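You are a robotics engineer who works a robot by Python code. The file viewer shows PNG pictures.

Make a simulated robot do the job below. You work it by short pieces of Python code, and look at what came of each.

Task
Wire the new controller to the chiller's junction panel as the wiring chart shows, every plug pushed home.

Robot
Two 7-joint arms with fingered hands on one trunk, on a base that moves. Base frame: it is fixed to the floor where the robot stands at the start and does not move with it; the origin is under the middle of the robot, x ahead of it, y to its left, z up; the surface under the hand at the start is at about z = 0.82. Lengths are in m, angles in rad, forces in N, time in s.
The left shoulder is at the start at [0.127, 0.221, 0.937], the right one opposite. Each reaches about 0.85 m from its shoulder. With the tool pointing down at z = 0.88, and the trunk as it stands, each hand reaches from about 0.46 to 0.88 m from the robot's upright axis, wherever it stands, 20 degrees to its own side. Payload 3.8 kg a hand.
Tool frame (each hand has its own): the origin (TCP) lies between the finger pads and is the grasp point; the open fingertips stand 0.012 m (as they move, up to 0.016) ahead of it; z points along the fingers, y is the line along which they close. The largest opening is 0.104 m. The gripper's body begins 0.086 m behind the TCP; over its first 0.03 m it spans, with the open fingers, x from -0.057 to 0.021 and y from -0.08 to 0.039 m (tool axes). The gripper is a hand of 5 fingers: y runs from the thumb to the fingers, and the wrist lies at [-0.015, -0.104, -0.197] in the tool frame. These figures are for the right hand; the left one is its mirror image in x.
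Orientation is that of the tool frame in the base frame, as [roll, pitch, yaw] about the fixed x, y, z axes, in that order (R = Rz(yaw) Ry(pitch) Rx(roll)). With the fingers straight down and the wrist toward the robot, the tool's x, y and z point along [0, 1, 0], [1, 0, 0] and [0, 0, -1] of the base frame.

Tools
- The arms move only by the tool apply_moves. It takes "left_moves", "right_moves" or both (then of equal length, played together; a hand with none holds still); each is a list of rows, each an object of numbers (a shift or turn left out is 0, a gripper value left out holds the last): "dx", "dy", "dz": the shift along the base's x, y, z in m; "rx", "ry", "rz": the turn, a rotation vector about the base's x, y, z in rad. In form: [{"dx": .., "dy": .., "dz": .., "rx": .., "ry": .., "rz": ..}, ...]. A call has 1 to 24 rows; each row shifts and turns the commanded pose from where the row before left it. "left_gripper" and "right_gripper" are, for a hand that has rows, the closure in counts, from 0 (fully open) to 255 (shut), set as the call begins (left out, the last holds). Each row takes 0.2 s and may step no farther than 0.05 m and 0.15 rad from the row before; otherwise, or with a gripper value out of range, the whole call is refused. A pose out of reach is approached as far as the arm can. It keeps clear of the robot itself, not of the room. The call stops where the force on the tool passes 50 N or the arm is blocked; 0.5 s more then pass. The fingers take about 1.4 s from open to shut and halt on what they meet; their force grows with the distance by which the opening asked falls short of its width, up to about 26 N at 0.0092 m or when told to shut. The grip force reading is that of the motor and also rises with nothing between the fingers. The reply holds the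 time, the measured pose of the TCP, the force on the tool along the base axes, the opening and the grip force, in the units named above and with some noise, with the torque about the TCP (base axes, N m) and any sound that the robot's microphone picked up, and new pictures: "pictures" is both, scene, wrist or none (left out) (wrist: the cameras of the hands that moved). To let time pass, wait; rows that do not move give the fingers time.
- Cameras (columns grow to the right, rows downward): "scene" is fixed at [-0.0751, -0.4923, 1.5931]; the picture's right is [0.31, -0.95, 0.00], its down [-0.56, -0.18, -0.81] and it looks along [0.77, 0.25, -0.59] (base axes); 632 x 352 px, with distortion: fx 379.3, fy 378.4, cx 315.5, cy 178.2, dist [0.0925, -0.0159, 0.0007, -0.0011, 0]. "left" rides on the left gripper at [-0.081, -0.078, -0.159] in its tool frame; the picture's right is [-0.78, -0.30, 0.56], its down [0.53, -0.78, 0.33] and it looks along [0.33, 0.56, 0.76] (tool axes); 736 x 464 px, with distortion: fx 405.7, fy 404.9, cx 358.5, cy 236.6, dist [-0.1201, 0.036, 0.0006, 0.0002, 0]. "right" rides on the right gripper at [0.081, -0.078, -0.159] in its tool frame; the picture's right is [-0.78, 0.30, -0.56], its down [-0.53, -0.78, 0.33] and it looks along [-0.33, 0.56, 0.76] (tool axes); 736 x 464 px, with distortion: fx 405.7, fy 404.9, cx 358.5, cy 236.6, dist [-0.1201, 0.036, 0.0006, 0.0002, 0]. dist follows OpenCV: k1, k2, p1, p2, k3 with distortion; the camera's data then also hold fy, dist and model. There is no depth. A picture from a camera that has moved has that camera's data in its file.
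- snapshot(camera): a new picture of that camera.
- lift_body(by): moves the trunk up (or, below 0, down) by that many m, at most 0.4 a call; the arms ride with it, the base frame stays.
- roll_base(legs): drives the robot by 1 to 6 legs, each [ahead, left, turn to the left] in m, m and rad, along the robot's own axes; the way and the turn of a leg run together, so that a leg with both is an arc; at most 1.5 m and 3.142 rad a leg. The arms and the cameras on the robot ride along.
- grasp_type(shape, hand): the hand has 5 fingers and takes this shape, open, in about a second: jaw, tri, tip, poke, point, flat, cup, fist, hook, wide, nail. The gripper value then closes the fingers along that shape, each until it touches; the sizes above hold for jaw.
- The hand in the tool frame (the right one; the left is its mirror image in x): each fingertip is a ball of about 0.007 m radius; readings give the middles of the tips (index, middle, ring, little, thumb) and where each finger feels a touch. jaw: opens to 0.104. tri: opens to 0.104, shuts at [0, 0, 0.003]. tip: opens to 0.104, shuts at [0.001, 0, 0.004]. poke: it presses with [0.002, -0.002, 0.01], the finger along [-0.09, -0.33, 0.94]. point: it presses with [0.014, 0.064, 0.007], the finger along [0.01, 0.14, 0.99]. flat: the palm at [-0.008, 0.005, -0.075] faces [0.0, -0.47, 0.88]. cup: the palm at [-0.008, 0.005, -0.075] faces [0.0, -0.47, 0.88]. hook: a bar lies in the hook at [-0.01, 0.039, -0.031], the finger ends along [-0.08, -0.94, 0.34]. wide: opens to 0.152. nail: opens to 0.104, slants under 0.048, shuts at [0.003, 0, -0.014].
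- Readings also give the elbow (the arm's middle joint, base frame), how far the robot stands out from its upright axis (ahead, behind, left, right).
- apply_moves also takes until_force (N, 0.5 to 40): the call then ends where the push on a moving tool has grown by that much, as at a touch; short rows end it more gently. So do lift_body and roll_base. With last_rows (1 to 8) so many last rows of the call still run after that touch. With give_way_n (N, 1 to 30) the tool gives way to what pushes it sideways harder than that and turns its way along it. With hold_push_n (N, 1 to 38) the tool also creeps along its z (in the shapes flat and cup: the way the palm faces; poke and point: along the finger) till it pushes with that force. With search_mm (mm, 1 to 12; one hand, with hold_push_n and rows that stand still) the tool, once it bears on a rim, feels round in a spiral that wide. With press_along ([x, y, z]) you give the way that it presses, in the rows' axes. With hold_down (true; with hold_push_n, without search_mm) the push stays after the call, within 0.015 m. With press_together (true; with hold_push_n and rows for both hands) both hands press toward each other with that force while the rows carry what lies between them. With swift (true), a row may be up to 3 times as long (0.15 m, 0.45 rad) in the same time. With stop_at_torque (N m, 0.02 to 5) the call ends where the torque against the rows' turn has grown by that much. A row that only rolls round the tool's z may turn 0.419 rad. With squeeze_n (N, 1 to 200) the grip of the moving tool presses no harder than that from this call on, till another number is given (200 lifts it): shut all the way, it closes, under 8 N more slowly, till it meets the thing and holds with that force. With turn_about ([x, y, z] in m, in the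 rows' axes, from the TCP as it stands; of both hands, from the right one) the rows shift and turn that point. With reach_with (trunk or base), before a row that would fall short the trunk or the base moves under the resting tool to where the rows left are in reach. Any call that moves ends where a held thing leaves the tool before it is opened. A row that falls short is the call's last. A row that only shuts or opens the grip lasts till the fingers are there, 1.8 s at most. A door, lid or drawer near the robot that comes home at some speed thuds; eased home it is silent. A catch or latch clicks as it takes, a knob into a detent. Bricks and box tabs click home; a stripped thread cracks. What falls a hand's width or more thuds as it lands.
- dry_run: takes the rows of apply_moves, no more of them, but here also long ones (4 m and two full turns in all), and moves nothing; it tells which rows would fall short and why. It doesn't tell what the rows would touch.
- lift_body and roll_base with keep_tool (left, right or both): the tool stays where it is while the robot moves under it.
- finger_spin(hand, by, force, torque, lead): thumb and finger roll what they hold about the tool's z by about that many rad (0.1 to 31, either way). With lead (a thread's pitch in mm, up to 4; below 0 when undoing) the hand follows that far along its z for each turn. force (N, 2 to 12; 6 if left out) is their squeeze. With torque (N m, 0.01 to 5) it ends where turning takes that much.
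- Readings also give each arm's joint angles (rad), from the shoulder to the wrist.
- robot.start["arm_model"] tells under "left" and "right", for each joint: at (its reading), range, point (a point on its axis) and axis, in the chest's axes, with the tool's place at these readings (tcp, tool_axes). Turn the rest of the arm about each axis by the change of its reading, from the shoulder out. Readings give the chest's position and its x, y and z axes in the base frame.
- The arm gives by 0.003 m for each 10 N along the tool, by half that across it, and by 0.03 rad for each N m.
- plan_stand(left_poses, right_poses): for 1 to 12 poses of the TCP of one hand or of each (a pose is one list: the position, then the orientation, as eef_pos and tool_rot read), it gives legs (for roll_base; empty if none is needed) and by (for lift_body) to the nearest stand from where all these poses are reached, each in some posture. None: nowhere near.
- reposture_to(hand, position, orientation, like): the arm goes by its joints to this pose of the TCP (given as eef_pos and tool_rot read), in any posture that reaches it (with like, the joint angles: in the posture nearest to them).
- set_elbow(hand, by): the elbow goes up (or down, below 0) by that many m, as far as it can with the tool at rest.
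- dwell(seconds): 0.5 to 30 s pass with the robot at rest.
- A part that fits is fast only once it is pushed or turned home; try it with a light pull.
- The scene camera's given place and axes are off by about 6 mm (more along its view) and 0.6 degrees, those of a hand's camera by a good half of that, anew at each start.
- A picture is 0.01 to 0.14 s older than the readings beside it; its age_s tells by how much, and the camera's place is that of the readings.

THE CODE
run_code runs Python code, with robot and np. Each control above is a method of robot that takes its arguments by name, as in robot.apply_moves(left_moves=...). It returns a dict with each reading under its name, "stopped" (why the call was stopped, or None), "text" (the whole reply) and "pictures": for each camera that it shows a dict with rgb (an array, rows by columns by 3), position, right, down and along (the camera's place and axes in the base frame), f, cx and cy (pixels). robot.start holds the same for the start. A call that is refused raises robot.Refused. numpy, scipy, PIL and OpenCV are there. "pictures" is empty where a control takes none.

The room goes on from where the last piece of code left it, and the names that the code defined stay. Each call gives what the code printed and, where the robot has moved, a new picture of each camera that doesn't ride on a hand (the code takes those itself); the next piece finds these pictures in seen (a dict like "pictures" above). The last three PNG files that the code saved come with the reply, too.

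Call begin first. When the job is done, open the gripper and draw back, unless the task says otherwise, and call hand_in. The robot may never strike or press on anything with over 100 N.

Request:
begin()

```text
The code runs in /workdir/runs/start0.
clock: 0.0
left_eef_pos: [0.5884, 0.177, 1.0856]
left_tool_rot: [-3.141, 0.002, 1.572]
left_contact_force: [0.6, 1.3, -0.4]
left_torque: [0.02, 0.01, -0.01]
left_finger_gap: 0.1039
left_finger_force: 0.0
left_shape: jaw
left_fingertips: [[-0.006, 0.0572, 0.0024], [0.0107, 0.0588, 0.0036], [0.0281, 0.0606, -0.0001], [0.0431, 0.057, -0.0194], [0.0, -0.0586, 0.0023]]
left_joint angles: [2.304, 0.593, -0.885, 1.478, 1.213, -2.011, 0.705]
left_elbow: [0.3621, 0.3646, 1.0328]
right_eef_pos: [0.4999, -0.282, 0.9987]
right_tool_rot: [3.141, -0.001, 1.571]
right_contact_force: [0.6, -0.7, -0.4]
right_torque: [0.02, 0.01, -0.01]
right_finger_gap: 0.1038
right_finger_force: 0.1
right_shape: jaw
right_fingertips: [[0.0055, 0.0581, 0.0027], [-0.0112, 0.0585, 0.0036], [-0.0283, 0.0592, 0.0], [-0.0427, 0.0569, -0.0194], [-0.0001, -0.0586, 0.0022]]
right_joint angles: [1.861, 1.075, -0.517, 2.021, -1.758, 2.009, -2.426]
right_elbow: [0.2803, -0.4695, 0.9427]
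trunk travel left (down, up): [-0.05, 0.406]
robot x, y, heading: [-0.0049, 0.0003, -0.0]
stands out: [0.664, 0.323, 0.446, 0.55]
chest position: [0.09, 0.001, 0.9524]
chest axes: [[0.9097, 0.0, -0.4154], [0.0, 1.0, 0.0], [0.4154, 0.0, 0.9097]]
at 0 s; pictures: scene
```

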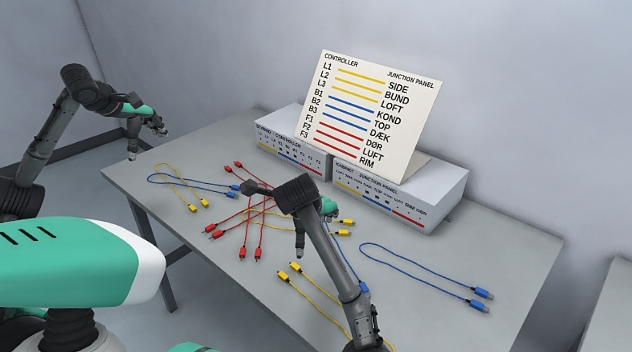

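```python
import numpy as np, cv2
from PIL import Image
print(robot.start.keys())
print(robot.start['arm_model'])
def save(p,name,scale=1):
    im=Image.fromarray(p['rgb'] if isinstance(p,dict) else p)
    if scale!=1: im=im.resize((int(im.width*scale),int(im.height*scale)),Image.LANCZOS)
    im.save(name)
P={}
for c in ['scene','left','right']:
    r=robot.snapshot(camera=c)
    P[c]=r['pictures'][c]
    print({k:v for k,v in P[c].items() if k!='rgb'})
    save(P[c],c+'.png',3 if c=='scene' else 2)
```

```text
dict_keys(['stopped', 'text', 'clock', 'left_eef_pos', 'left_tool_rot', 'left_contact_force', 'left_torque', 'left_finger_gap', 'left_finger_force', 'left_shape', 'left_fingertips', 'left_joint angles', 'left_elbow', 'right_eef_pos', 'right_tool_rot', 'right_contact_force', 'right_torque', 'right_finger_gap', 'right_finger_force', 'right_shape', 'right_fingertips', 'right_joint angles', 'right_elbow', 'trunk travel left (down, up)', 'robot x, y, heading', 'stands out', 'chest position', 'chest axes', 'pictures', 'arm_model'])
{'left': {'at': [2.30436, 0.59394, -0.88453, 1.47742, 1.21231, -2.0101, 0.70441], 'range': [[-1.15192, 2.96706], [-0.40143, 2.56563], [-2.56563, 2.56563], [0.03491, 2.51327], [-2.86234, 2.86234], [-2.00713, 2.00713], [-3.00197, 3.00197]], 'point': [[0.0395, 0.1521, 0.0001], [0.0395, 0.2211, 0.0001], [0.0934, 0.2702, 0.0488], [0.2162, 0.3656, 0.1847], [0.2298, 0.3223, 0.2839], [0.2197, 0.1916, 0.4643], [0.2681, 0.1916, 0.4381]], 'axis': [[0.0, -1.0, 0.0], [-0.6698, 0.0, 0.7425], [-0.6154, -0.5596, -0.5551], [0.7815, -0.5252, -0.3368], [0.0453, 0.5862, -0.8089], [-0.3086, -0.762, -0.5694], [-0.8792, 0.0, 0.4765]], 'slides': [False, False, False, False, False, False, False], 'tcp': [0.3967, 0.1766, 0.3282], 'tool_axes': [[0.0, 1.0, 0.0], [0.9096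, 0.0, 0.4154], [0.4154, 0.0, -0.9096]]}, 'right': {'at': [1.85965, 1.07495, -0.51592, 2.02092, -1.75807, 2.00905, -2.42636], 'range': [[-1.15192, 2.96706], [-0.40143, 2.56563], [-2.56563, 2.56563], [0.03491, 2.51327], [-2.86234, 2.86234], [-2.00713, 2.00713], [-3.00197, 3.00197]], 'point': [[0.0395, -0.1521, 0.0001], [0.0395, -0.2211, 0.0001], [0.0795, -0.2981, 0.012], [0.1777, -0.471, 0.0681], [0.187, -0.429, 0.1683], [0.1764, -0.2965, 0.3474], [0.2248, -0.2966, 0.3212]], 'axis': [[0.0, -1.0, 0.0], [0.2853, 0.0, -0.9584], [0.4561, -0.8795, 0.1358], [-0.874, -0.4139, 0.2546], [-0.0474, 0.594, 0.8031], [-0.3125, 0.7548, -0.5767], [0.8792, -0.0001, -0.4765]], 'slides': [False, False, False, False, False, False, False], 'tcp': [0.3534, -0.2816, 0.2114], 'tool_axes': [[0.0, 1.0, -0.0002], [0.9096, 0.0, 0.4154], [0.4154, -0.0002, -0.9096]]}}
{'position': array([-0.0751, -0.4923,  1.5931]), 'right': array([ 0.3078, -0.9515,  0.    ]), 'down': array([-0.5571, -0.1802, -0.8106]), 'along': array([ 0.7713,  0.2495, -0.5856]), 'f': 379.3, 'cx': 315.5, 'cy': 178.2, 'fy': 378.4, 'dist': array([ 0.0925, -0.0159,  0.0007, -0.0011,  0.    ]), 'model': 'radial', 'age_s': 0.077}
{'position': array([0.5098, 0.0948, 1.2458]), 'right': array([-0.2968, -0.7771, -0.5549]), 'down': array([-0.7772,  0.5343, -0.3325]), 'along': array([ 0.555 ,  0.3326, -0.7625]), 'f': 405.7, 'cx': 358.5, 'cy': 236.6, 'fy': 404.9, 'dist': array([-0.1201,  0.036 ,  0.0006,  0.0002,  0.    ]), 'model': 'radial', 'age_s': 0.039}
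{'position': array([ 0.4216, -0.2007,  1.1558]), 'right': array([ 0.2957, -0.7757,  0.5575]), 'down': array([-0.7768, -0.5349, -0.3322]), 'along': array([ 0.5559, -0.3349, -0.7608]), 'f': 405.7, 'cx': 358.5, 'cy': 236.6, 'fy': 404.9, 'dist': array([-0.1201,  0.036 ,  0.0006,  0.0002,  0.    ]), 'model': 'radial', 'age_s': 0.029}
at 0 s; pictures: scene.png, left.png, right.png
```

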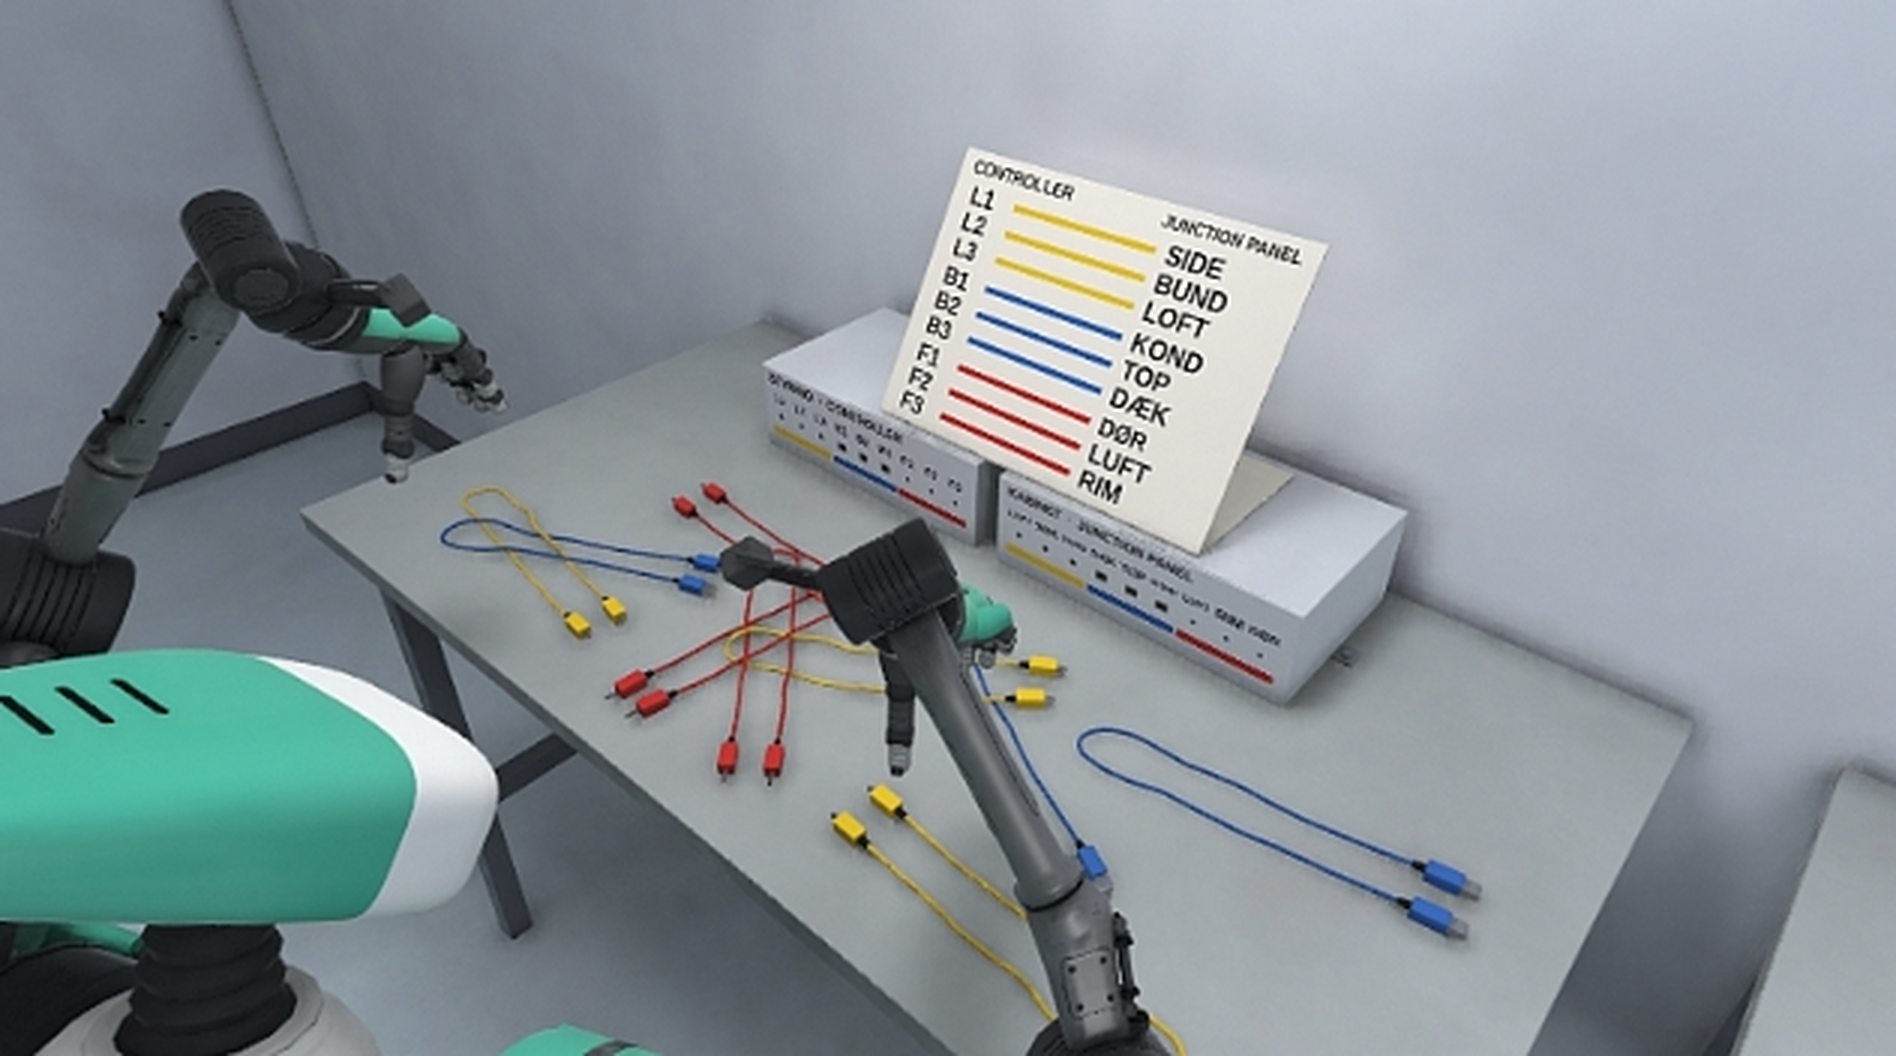

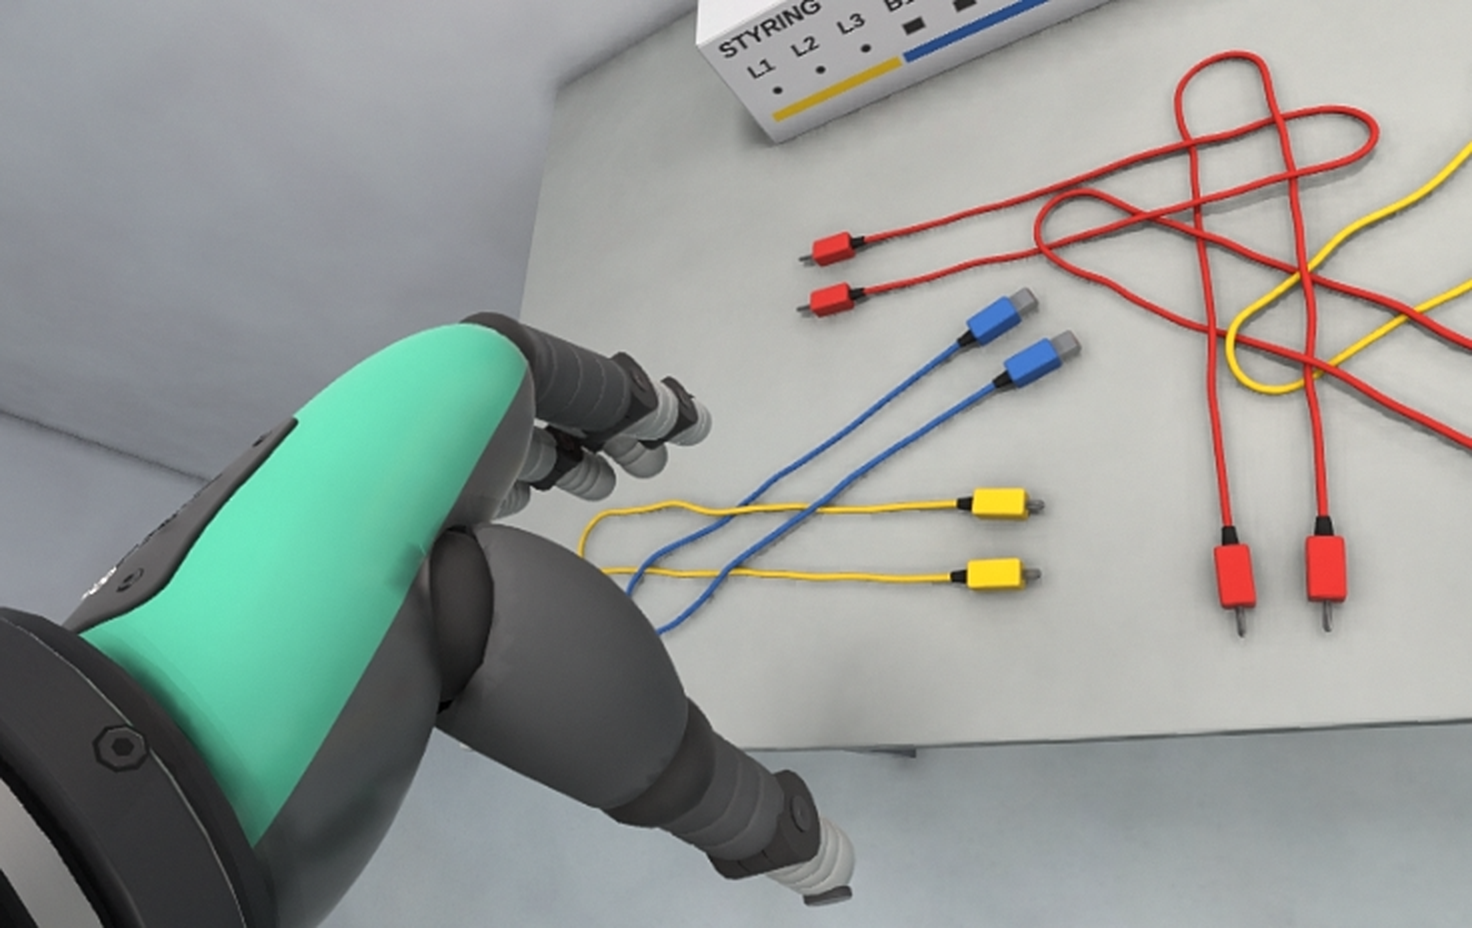

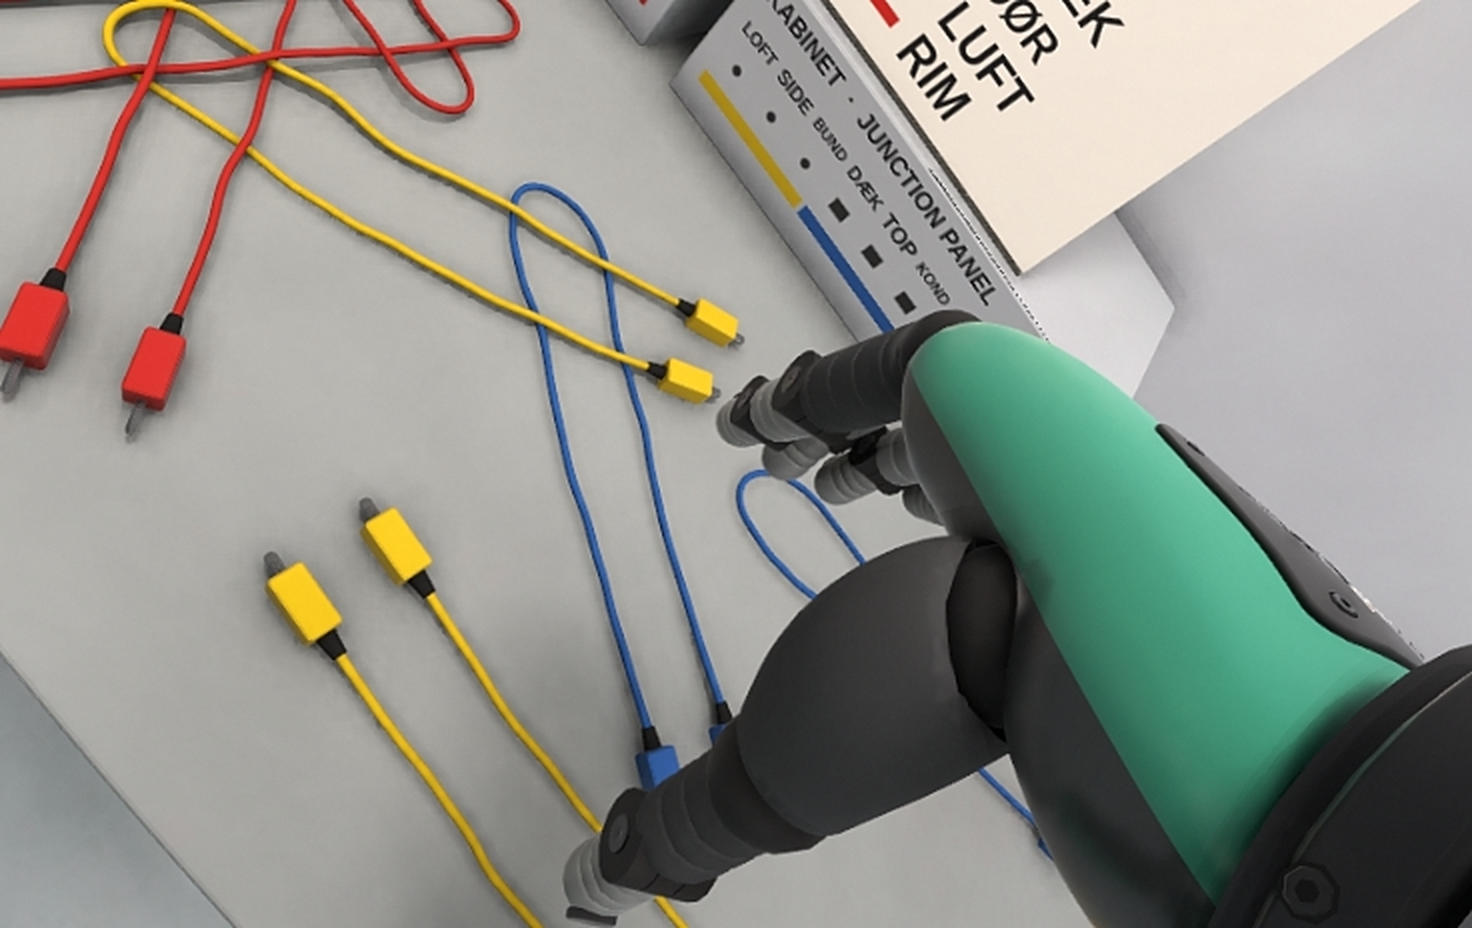

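```python
import time, os
print(os.getcwd())
from scipy.spatial.transform import Rotation as Rot
def Kd(p):
    return np.array([[p['f'],0,p['cx']],[0,p.get('fy',p['f']),p['cy']],[0,0,1.]]), np.array(p.get('dist',np.zeros(5)),float)
def Rc(p):
    R=np.array([p['right'],p['down'],p['along']],float).T
    u,s,vt=np.linalg.svd(R); return u@vt
def proj(p,X):
    X=np.atleast_2d(np.array(X,float)); K,d=Kd(p)
    Xc=(X-p['position'])@Rc(p)
    x=Xc[:,0]/Xc[:,2]; y=Xc[:,1]/Xc[:,2]; r2=x*x+y*y
    k=1+d[0]*r2+d[1]*r2**2+d[4]*r2**3
    xd=x*k+2*d[2]*x*y+d[3]*(r2+2*x*x); yd=y*k+d[2]*(r2+2*y*y)+2*d[3]*x*y
    uv=np.stack([K[0,0]*xd+K[0,2],K[1,1]*yd+K[1,2]],1)
    uv[(Xc[:,2]<=0.005)|(r2>2.2)]=-1e4
    return uv
def ray(p,uv):
    K,d=Kd(p); uv=np.atleast_2d(np.array(uv,float))
    n=cv2.undistortPointsIter(uv.reshape(-1,1,2),K,d,None,None,(3,50,1e-9)).reshape(-1,2)
    v=np.c_[n,np.ones(len(n))]@Rc(p).T
    return v/np.linalg.norm(v,axis=1,keepdims=True)
def onz(p,uv,z):
    v=ray(p,uv); t=(z-p['position'][2])/v[:,2]
    return p['position']+v*t[:,None]
def onplane(p,uv,p0,n):
    v=ray(p,uv); t=((np.array(p0)-p['position'])@n)/(v@n)
    return p['position']+v*t[:,None]
def tri(obs):
    A=np.zeros((3,3));b=np.zeros(3)
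    for p,uv in obs:
        v=ray(p,uv)[0]; M=np.eye(3)-np.outer(v,v); A+=M; b+=M@p['position']
    X=np.linalg.solve(A,b)
    return X,[np.round(proj(p,X)[0]-uv,1) for p,uv in obs]
def ortho(p,z=0.82,xr=(0.25,1.05),yr=(-0.8,0.6),res=0.001,grid=0.1):
    xs=np.arange(xr[1],xr[0],-res); ys=np.arange(yr[1],yr[0],-res)
    XX,YY=np.meshgrid(xs,ys,indexing='ij')
    uv=proj(p,np.c_[XX.ravel(),YY.ravel(),np.full(XX.size,z)]).astype(np.float32).reshape(len(xs),len(ys),2)
    im=cv2.remap(p['rgb'],uv[...,0],uv[...,1],cv2.INTER_CUBIC)
    if grid:
        im=im.copy()
        for x in np.arange(np.ceil(xr[0]/grid)*grid,xr[1],grid):
            r=int(round((xr[1]-x)/res)); 
            if 0<=r<im.shape[0]: im[r,::3]=(0,120,0); cv2.putText(im,'%.2f'%x,(2,r-2),0,0.45,(0,160,0),1)
        for y in np.arange(np.ceil(yr[0]/grid)*grid,yr[1],grid):
            c=int(round((yr[1]-y)/res)); 
            if 0<=c<im.shape[1]: im[::3,c]=(0,120,0); cv2.putText(im,'%.2f'%y,(c+2,12),0,0.45,(0,160,0),1)
    return im
for c in P: save(ortho(P[c]),'o_'+c+'.png')
```

```text
/workdir/runs/start0
at 0 s; pictures: o_scene.png, o_left.png, o_right.png
```

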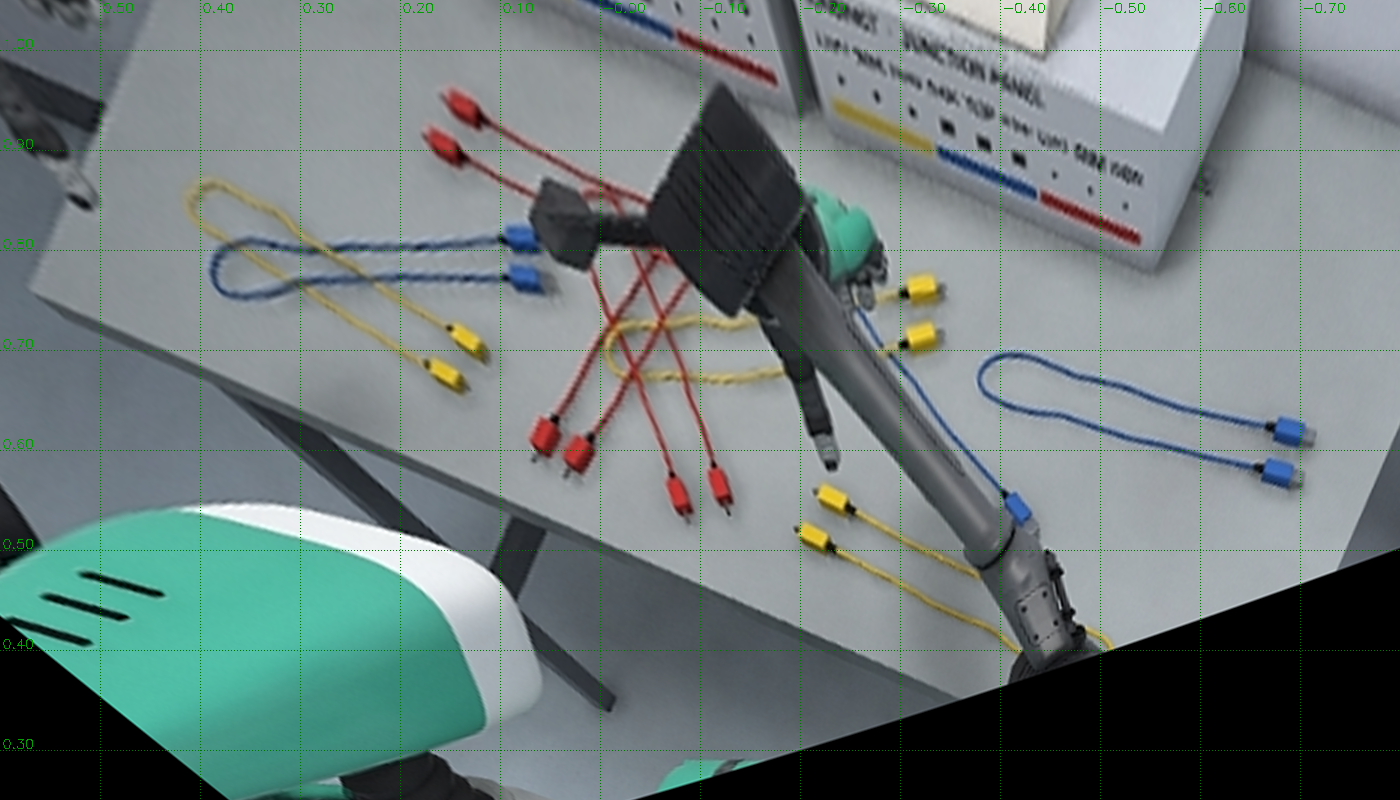

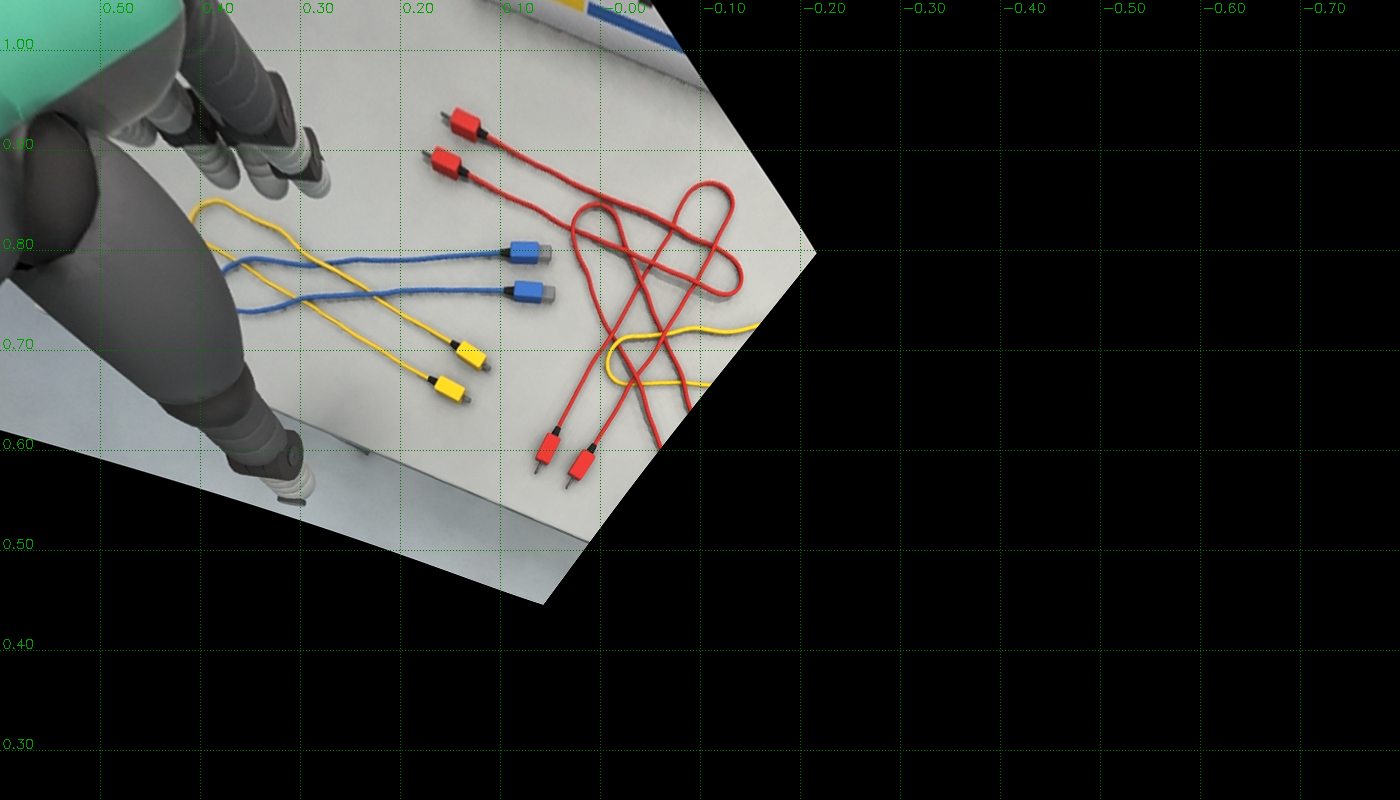

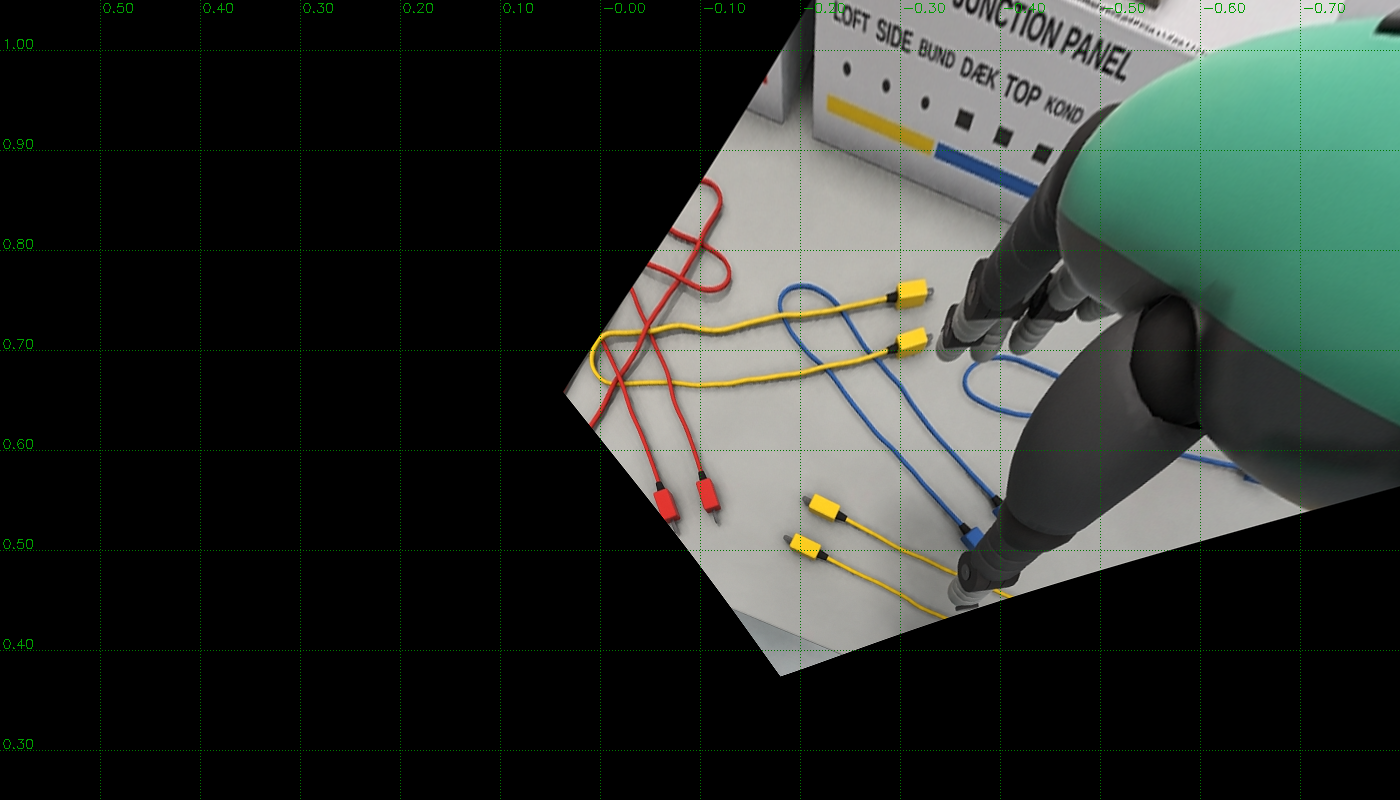

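```python
np.set_printoptions(precision=4,suppress=True,linewidth=160)
ALL=[]
def snap(c):
    r=robot.snapshot(camera=c); p=r['pictures'][c]
    if c!='scene' and c+'_eef_pos' in r:
        p['tcp']=np.array(r[c+'_eef_pos']); p['rot']=np.array(r[c+'_tool_rot'])
    p['cam']=c; ALL.append(p); return p
r=robot.snapshot(camera='left'); print(r.keys()); print(r['text'])
r=robot.lift_body(by=0.2); print(r['text'])
for s in ['tip','nail','tri']:
    r=robot.grasp_type(shape=s,hand='right'); print(s,r['right_fingertips'],r['right_finger_gap'])
    r=robot.apply_moves(right_moves=[{}],right_gripper=215); print(s,r['right_fingertips'],r['right_finger_gap'])
    save(snap('right'),'r_'+s+'.png',1.5)
```

```text
dict_keys(['stopped', 'text', 'taken', 'pictures'])
taken
clock: 3.1
left_eef_pos: [0.5914, 0.1765, 1.2837]
left_tool_rot: [-3.135, 0.004, 1.569]
left_contact_force: [0.6, 0.0, -0.3]
left_torque: [-0.03, 0.02, 0.01]
left_finger_gap: 0.1039
left_finger_force: 0.1
left_shape: jaw
left_fingertips: [[-0.006, 0.0572, 0.0024], [0.0107, 0.0588, 0.0036], [0.0281, 0.0606, -0.0001], [0.0431, 0.057, -0.0194], [0.0, -0.0586, 0.0023]]
left_joint angles: [1.808, 0.387, -0.682, 1.225, 0.843, -1.946, 0.475]
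left_elbow: [0.3158, 0.3152, 1.228]
right_eef_pos: [0.5024, -0.281, 1.1964]
right_tool_rot: [-3.138, 0.004, 1.573]
right_contact_force: [0.8, 0.8, 0.1]
right_torque: [-0.02, -0.03, 0.02]
right_finger_gap: 0.1038
right_finger_force: 0.2
right_shape: jaw
right_fingertips: [[0.0055, 0.0581, 0.0027], [-0.0112, 0.0585, 0.0036], [-0.0283, 0.0592, 0.0], [-0.0427, 0.0569, -0.0194], [-0.0001, -0.0586, 0.0022]]
right_joint angles: [1.607, 1.038, -0.787, 1.838, -1.873, 1.784, -2.519]
right_elbow: [0.21, -0.4611, 1.1765]
trunk travel left (down, up): [-0.25, 0.206]
robot x, y, heading: [-0.0047, 0.0003, -0.0]
stands out: [0.667, 0.323, 0.392, 0.54]
chest position: [0.0046, -0.0004, 1.1765]
chest axes: [[0.9933, 0.0, -0.1158], [0.0, 1.0, 0.0001], [0.1158, -0.0001, 0.9933]]
tip [[-0.0002, 0.0585, 0.0021], [-0.009, -0.0028, -0.0453], [-0.0254, -0.0078, -0.0503], [-0.0371, -0.0095, -0.0561], [-0.0001, -0.0586, 0.0022]] 0.0977
tip [[0.0013, 0.0095, 0.0035], [-0.0097, -0.0037, -0.0484], [-0.0252, -0.0065, -0.0561], [-0.0364, -0.0081, -0.0624], [0.0011, -0.0131, 0.0021]] 0.0167
nail [[0.0002, 0.0585, 0.0017], [-0.0094, -0.0034, -0.047], [-0.0252, -0.0065, -0.0561], [-0.0364, -0.0081, -0.0624], [-0.0004, -0.0595, 0.0019]] 0.0981
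nail [[0.0031, 0.0146, -0.0142], [-0.0083, -0.0037, -0.047], [-0.0242, -0.0064, -0.0549], [-0.0364, -0.0081, -0.0624], [0.0021, -0.0159, -0.015]] 0.0168
tri [[0.0086, 0.0562, 0.0035], [-0.0088, 0.0545, 0.005], [-0.0253, -0.0066, -0.0565], [-0.0364, -0.0081, -0.0624], [0.0004, -0.0574, 0.0013]] 0.096
tri [[0.008, 0.0134, 0.0022], [-0.009, 0.0127, 0.0016], [-0.0253, -0.0066, -0.0565], [-0.0364, -0.0081, -0.0624], [0.0004, -0.0118, 0.0019]] 0.0143
at 13 s; pictures: scene, r_tip.png, r_nail.png, r_tri.png
```

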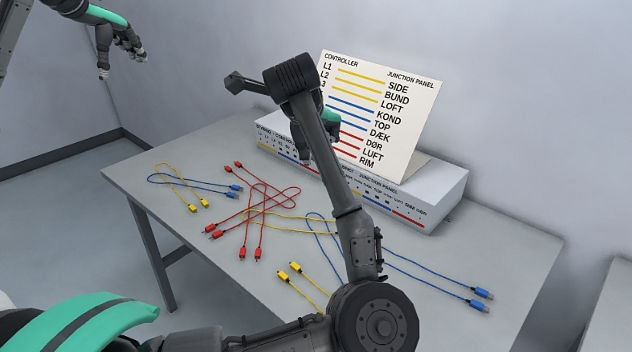

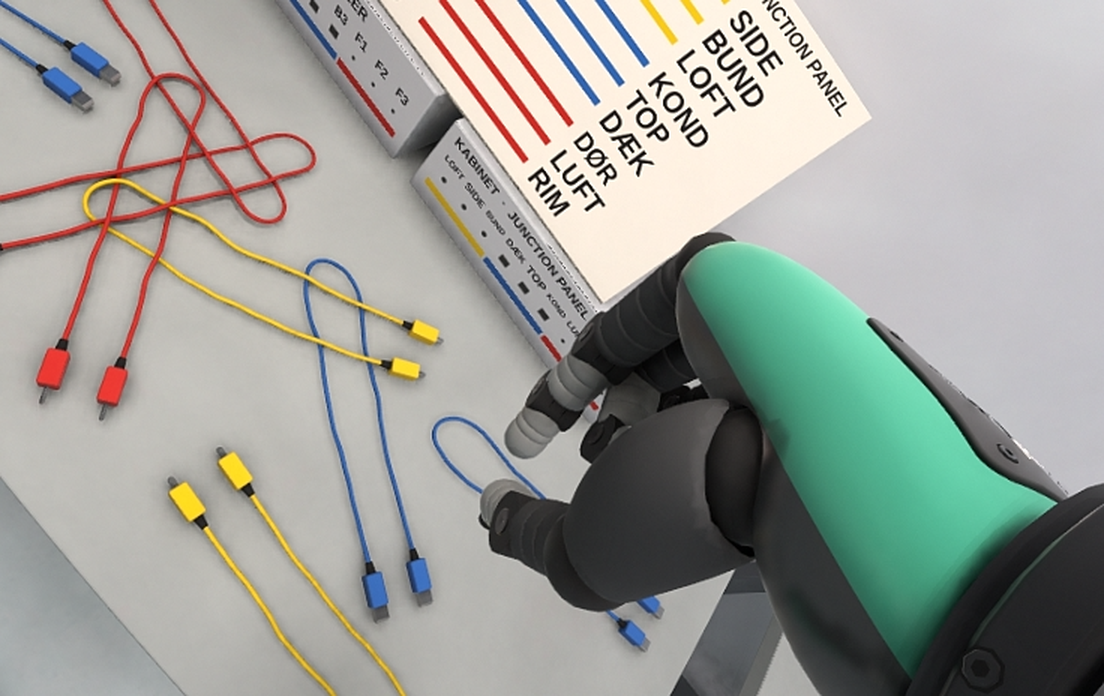

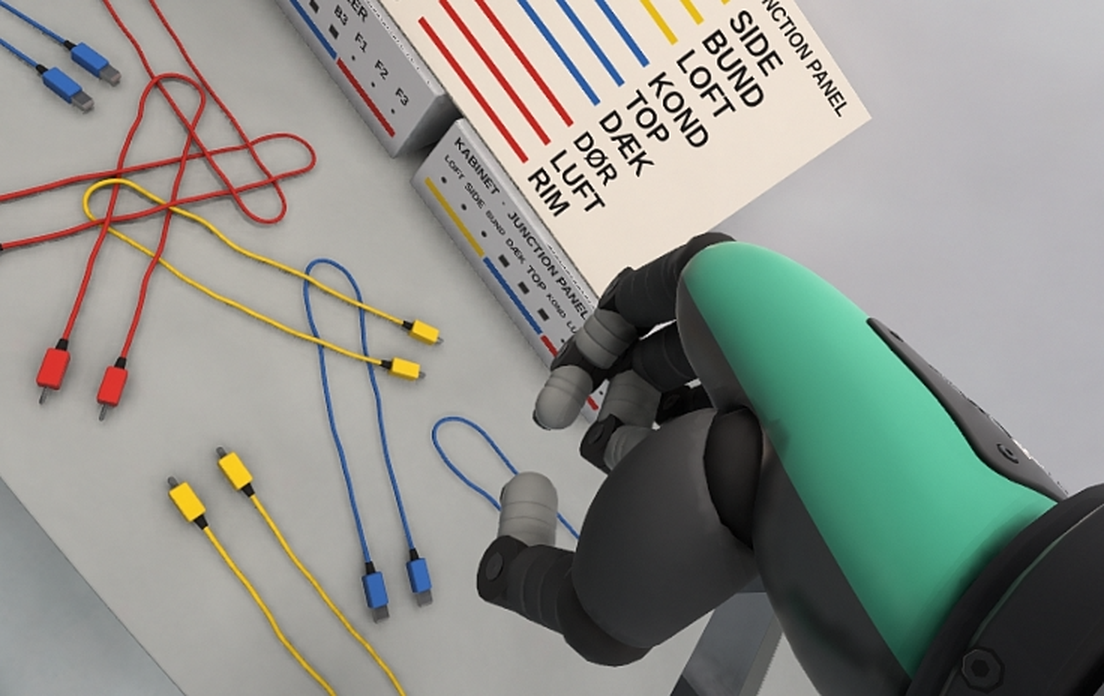

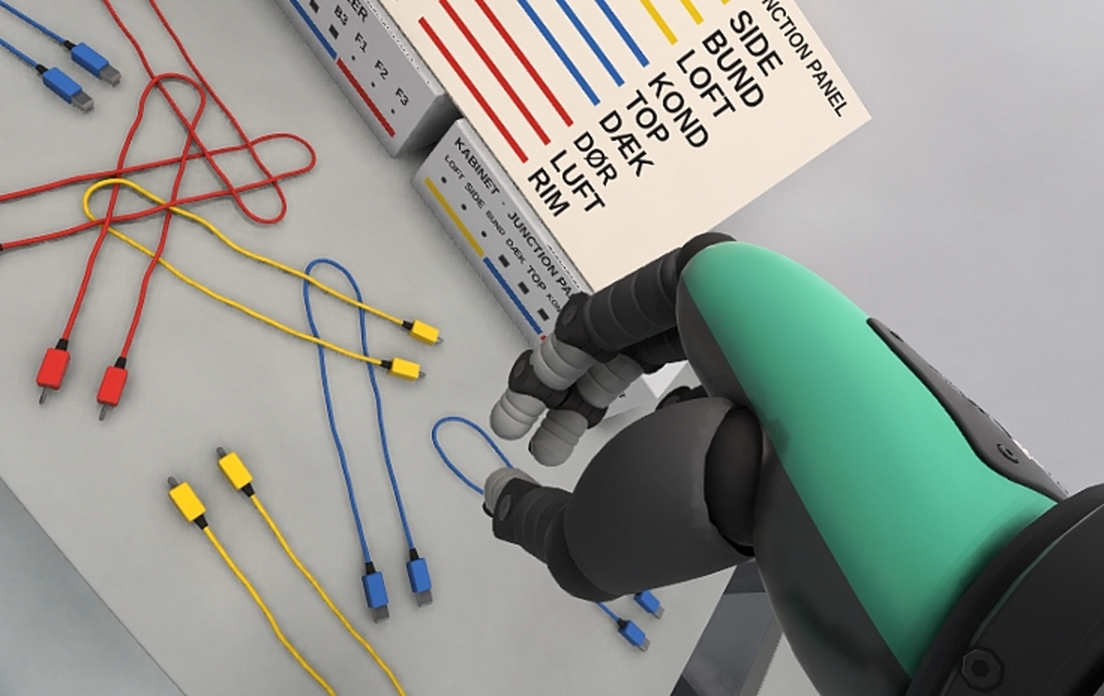

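```python
from scipy.optimize import least_squares
AM=robot.start['arm_model']
S={}
def upd(r):
    for k,v in r.items():
        if k not in('pictures','text'): S[k]=v
    return r
upd(r)
def pose(h): return np.array(S[h+'_eef_pos'],float), Rot.from_euler('xyz',S[h+'_tool_rot']).as_matrix()
def chest(): 
    A=np.array(S['chest axes'],float).T; u,s,vt=np.linalg.svd(A); return np.array(S['chest position'],float),u@vt
def _skew(a): return np.array([[0,-a[2],a[1]],[a[2],0,-a[0]],[-a[1],a[0],0]])
MD={}
for h in AM:
    m=AM[h]; ax=np.array(m['axis']); ax/=np.linalg.norm(ax,axis=1,keepdims=True)
    T=np.array(m['tool_axes']).T; u,s,vt=np.linalg.svd(T)
    MD[h]=dict(at=np.array(m['at']),lo=np.array(m['range'])[:,0],hi=np.array(m['range'])[:,1],pt=np.array(m['point']),ax=ax,K=[_skew(a) for a in ax],tcp=np.array(m['tcp']),R=u@vt)
def fk(h,q,ch=None,full=False):
    m=MD[h]; c,C=ch if ch is not None else chest()
    R=C.copy(); t=c.copy(); pts=[];axs=[]
    for i in range(7):
        pts.append(R@m['pt'][i]+t); axs.append(R@m['ax'][i])
        d=q[i]-m['at'][i]; K=m['K'][i]; Ri=np.eye(3)+np.sin(d)*K+(1-np.cos(d))*K@K
        t=R@(m['pt'][i]-Ri@m['pt'][i])+t; R=R@Ri
    if full: return R@m['tcp']+t,R@m['R'],np.array(pts),np.array(axs)
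    return R@m['tcp']+t,R@m['R']
for h in ['left','right']:
    p,R=fk(h,S[h+'_joint angles']); p0,R0=pose(h); print(p-p0,Rot.from_matrix(R@R0.T).as_rotvec())
    p,R,pts,axs=fk(h,S[h+'_joint angles'],full=True); print(pts); print((pts-p)@R, axs[6]@R)
def ik(h,p,R,q0,ch=None,iters=60,marg=0.03):
    m=MD[h]; q=np.clip(np.array(q0,float),m['lo']+marg,m['hi']-marg); ch=ch if ch is not None else chest()
    mid=(m['lo']+m['hi'])/2; half=(m['hi']-m['lo'])/2
    for it in range(iters):
        pp,RR,pts,axs=fk(h,q,ch,True)
        e=np.r_[p-pp,0.3*Rot.from_matrix(R@RR.T).as_rotvec()]
        J=np.r_[np.cross(axs,pp-pts).T,0.3*axs.T]
        Ji=J.T@np.linalg.inv(J@J.T+2e-4*np.eye(6))
        x=(q-mid)/half; g=-0.3*x**7 if it<iters-10 else 0*x
        dq=Ji@e+(np.eye(7)-Ji@J)@g
        s=np.abs(dq).max()
        if s>0.3: dq*=0.3/s
        q=np.clip(q+dq,m['lo']+marg,m['hi']-marg)
        if s<2e-4: break
    pp,RR,pts,axs=fk(h,q,ch,True)
    err=np.linalg.norm(np.r_[p-pp,0.3*Rot.from_matrix(R@RR.T).as_rotvec()])
    return q,err,np.minimum(q-m['lo'],m['hi']-q).min(),pts
```

```text
[-0.0017 -0.0007 -0.0016] [-0.0007 -0.0009 -0.0002]
[[0.0424 0.1518 1.1714]
 [0.0424 0.2208 1.1714]
 [0.1228 0.2541 1.1814]
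 [0.3148 0.3143 1.2281]
 [0.3853 0.2863 1.3065]
 [0.4838 0.1922 1.483 ]
 [0.5167 0.192  1.439 ]]
[[-0.0242 -0.5447  0.1161]
 [ 0.0448 -0.5447  0.1159]
 [ 0.078  -0.4643  0.1054]
 [ 0.1381 -0.2725  0.0578]
 [ 0.1098 -0.2023 -0.0208]
 [ 0.015  -0.1045 -0.1973]
 [ 0.015  -0.0713 -0.1534]] [ 0.     -0.6018 -0.7987]
[-0.0003  0.0008  0.0003] [ 0.0006 -0.0033  0.0011]
[[ 0.0424 -0.1524  1.1714]
 [ 0.0424 -0.2214  1.1714]
 [ 0.0868 -0.2968  1.168 ]
 [ 0.2099 -0.4623  1.1796]
 [ 0.2823 -0.4238  1.2514]
 [ 0.3946 -0.2958  1.3955]
 [ 0.4278 -0.296   1.3516]]
[[ 0.1304 -0.4565  0.0261]
 [ 0.0614 -0.4567  0.0264]
 [-0.0141 -0.4125  0.0301]
 [-0.1801 -0.2899  0.0191]
 [-0.1421 -0.2173 -0.0528]
 [-0.0149 -0.1045 -0.1972]
 [-0.015  -0.0714 -0.1533]] [0.     0.6018 0.7987]
at 13 s; pictures: none, as the robot has not moved
```

```python
upd(robot.grasp_type(shape='tip',hand='right')); upd(robot.grasp_type(shape='tip',hand='left'))
r=upd(robot.roll_base(legs=[[0,0,-0.412],[0,0.15,0]])); print(r['text'])
pl=snap('left'); pr=snap('right'); save(pl,'l.png',2); save(pr,'r.png',2)
```

```text
clock: 17.7
left_eef_pos: [0.6723, 0.0767, 1.2869]
left_tool_rot: [-3.137, 0.006, 1.17]
left_contact_force: [0.1, -0.9, -0.2]
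left_torque: [0.01, 0.03, 0.01]
left_finger_gap: 0.0978
left_finger_force: 0.0
left_shape: tip
left_fingertips: [[-0.0001, 0.0576, 0.0022], [0.0085, -0.0032, -0.046], [0.0249, -0.0068, -0.0555], [0.0358, -0.0089, -0.0617], [-0.0001, -0.0596, 0.0021]]
left_joint angles: [1.808, 0.389, -0.682, 1.229, 0.845, -1.948, 0.475]
left_elbow: [0.475, 0.306, 1.228]
right_eef_pos: [0.4115, -0.3125, 1.1983]
right_tool_rot: [-3.139, 0.004, 1.173]
right_contact_force: [-0.4, 0.5, 0.0]
right_torque: [-0.02, 0.0, 0.02]
right_finger_gap: 0.0932
right_finger_force: 0.0
right_shape: tip
right_fingertips: [[-0.0005, 0.0586, 0.0018], [-0.0094, -0.0049, -0.0472], [-0.0253, -0.0066, -0.0565], [-0.0364, -0.0081, -0.0624], [0.0003, -0.059, 0.0016]]
right_joint angles: [1.607, 1.038, -0.785, 1.836, -1.873, 1.784, -2.519]
right_elbow: [0.0732, -0.3654, 1.1801]
trunk travel left (down, up): [-0.249, 0.208]
robot x, y, heading: [0.0621, 0.1385, -0.401]
stands out: [0.655, 0.355, 0.394, 0.538]
chest position: [0.0635, 0.1405, 1.1762]
chest axes: [[0.9153, -0.3861, -0.1144], [0.3885, 0.9214, -0.0015], [0.106, -0.0431, 0.9934]]
at 19 s; pictures: scene, l.png, r.png
```

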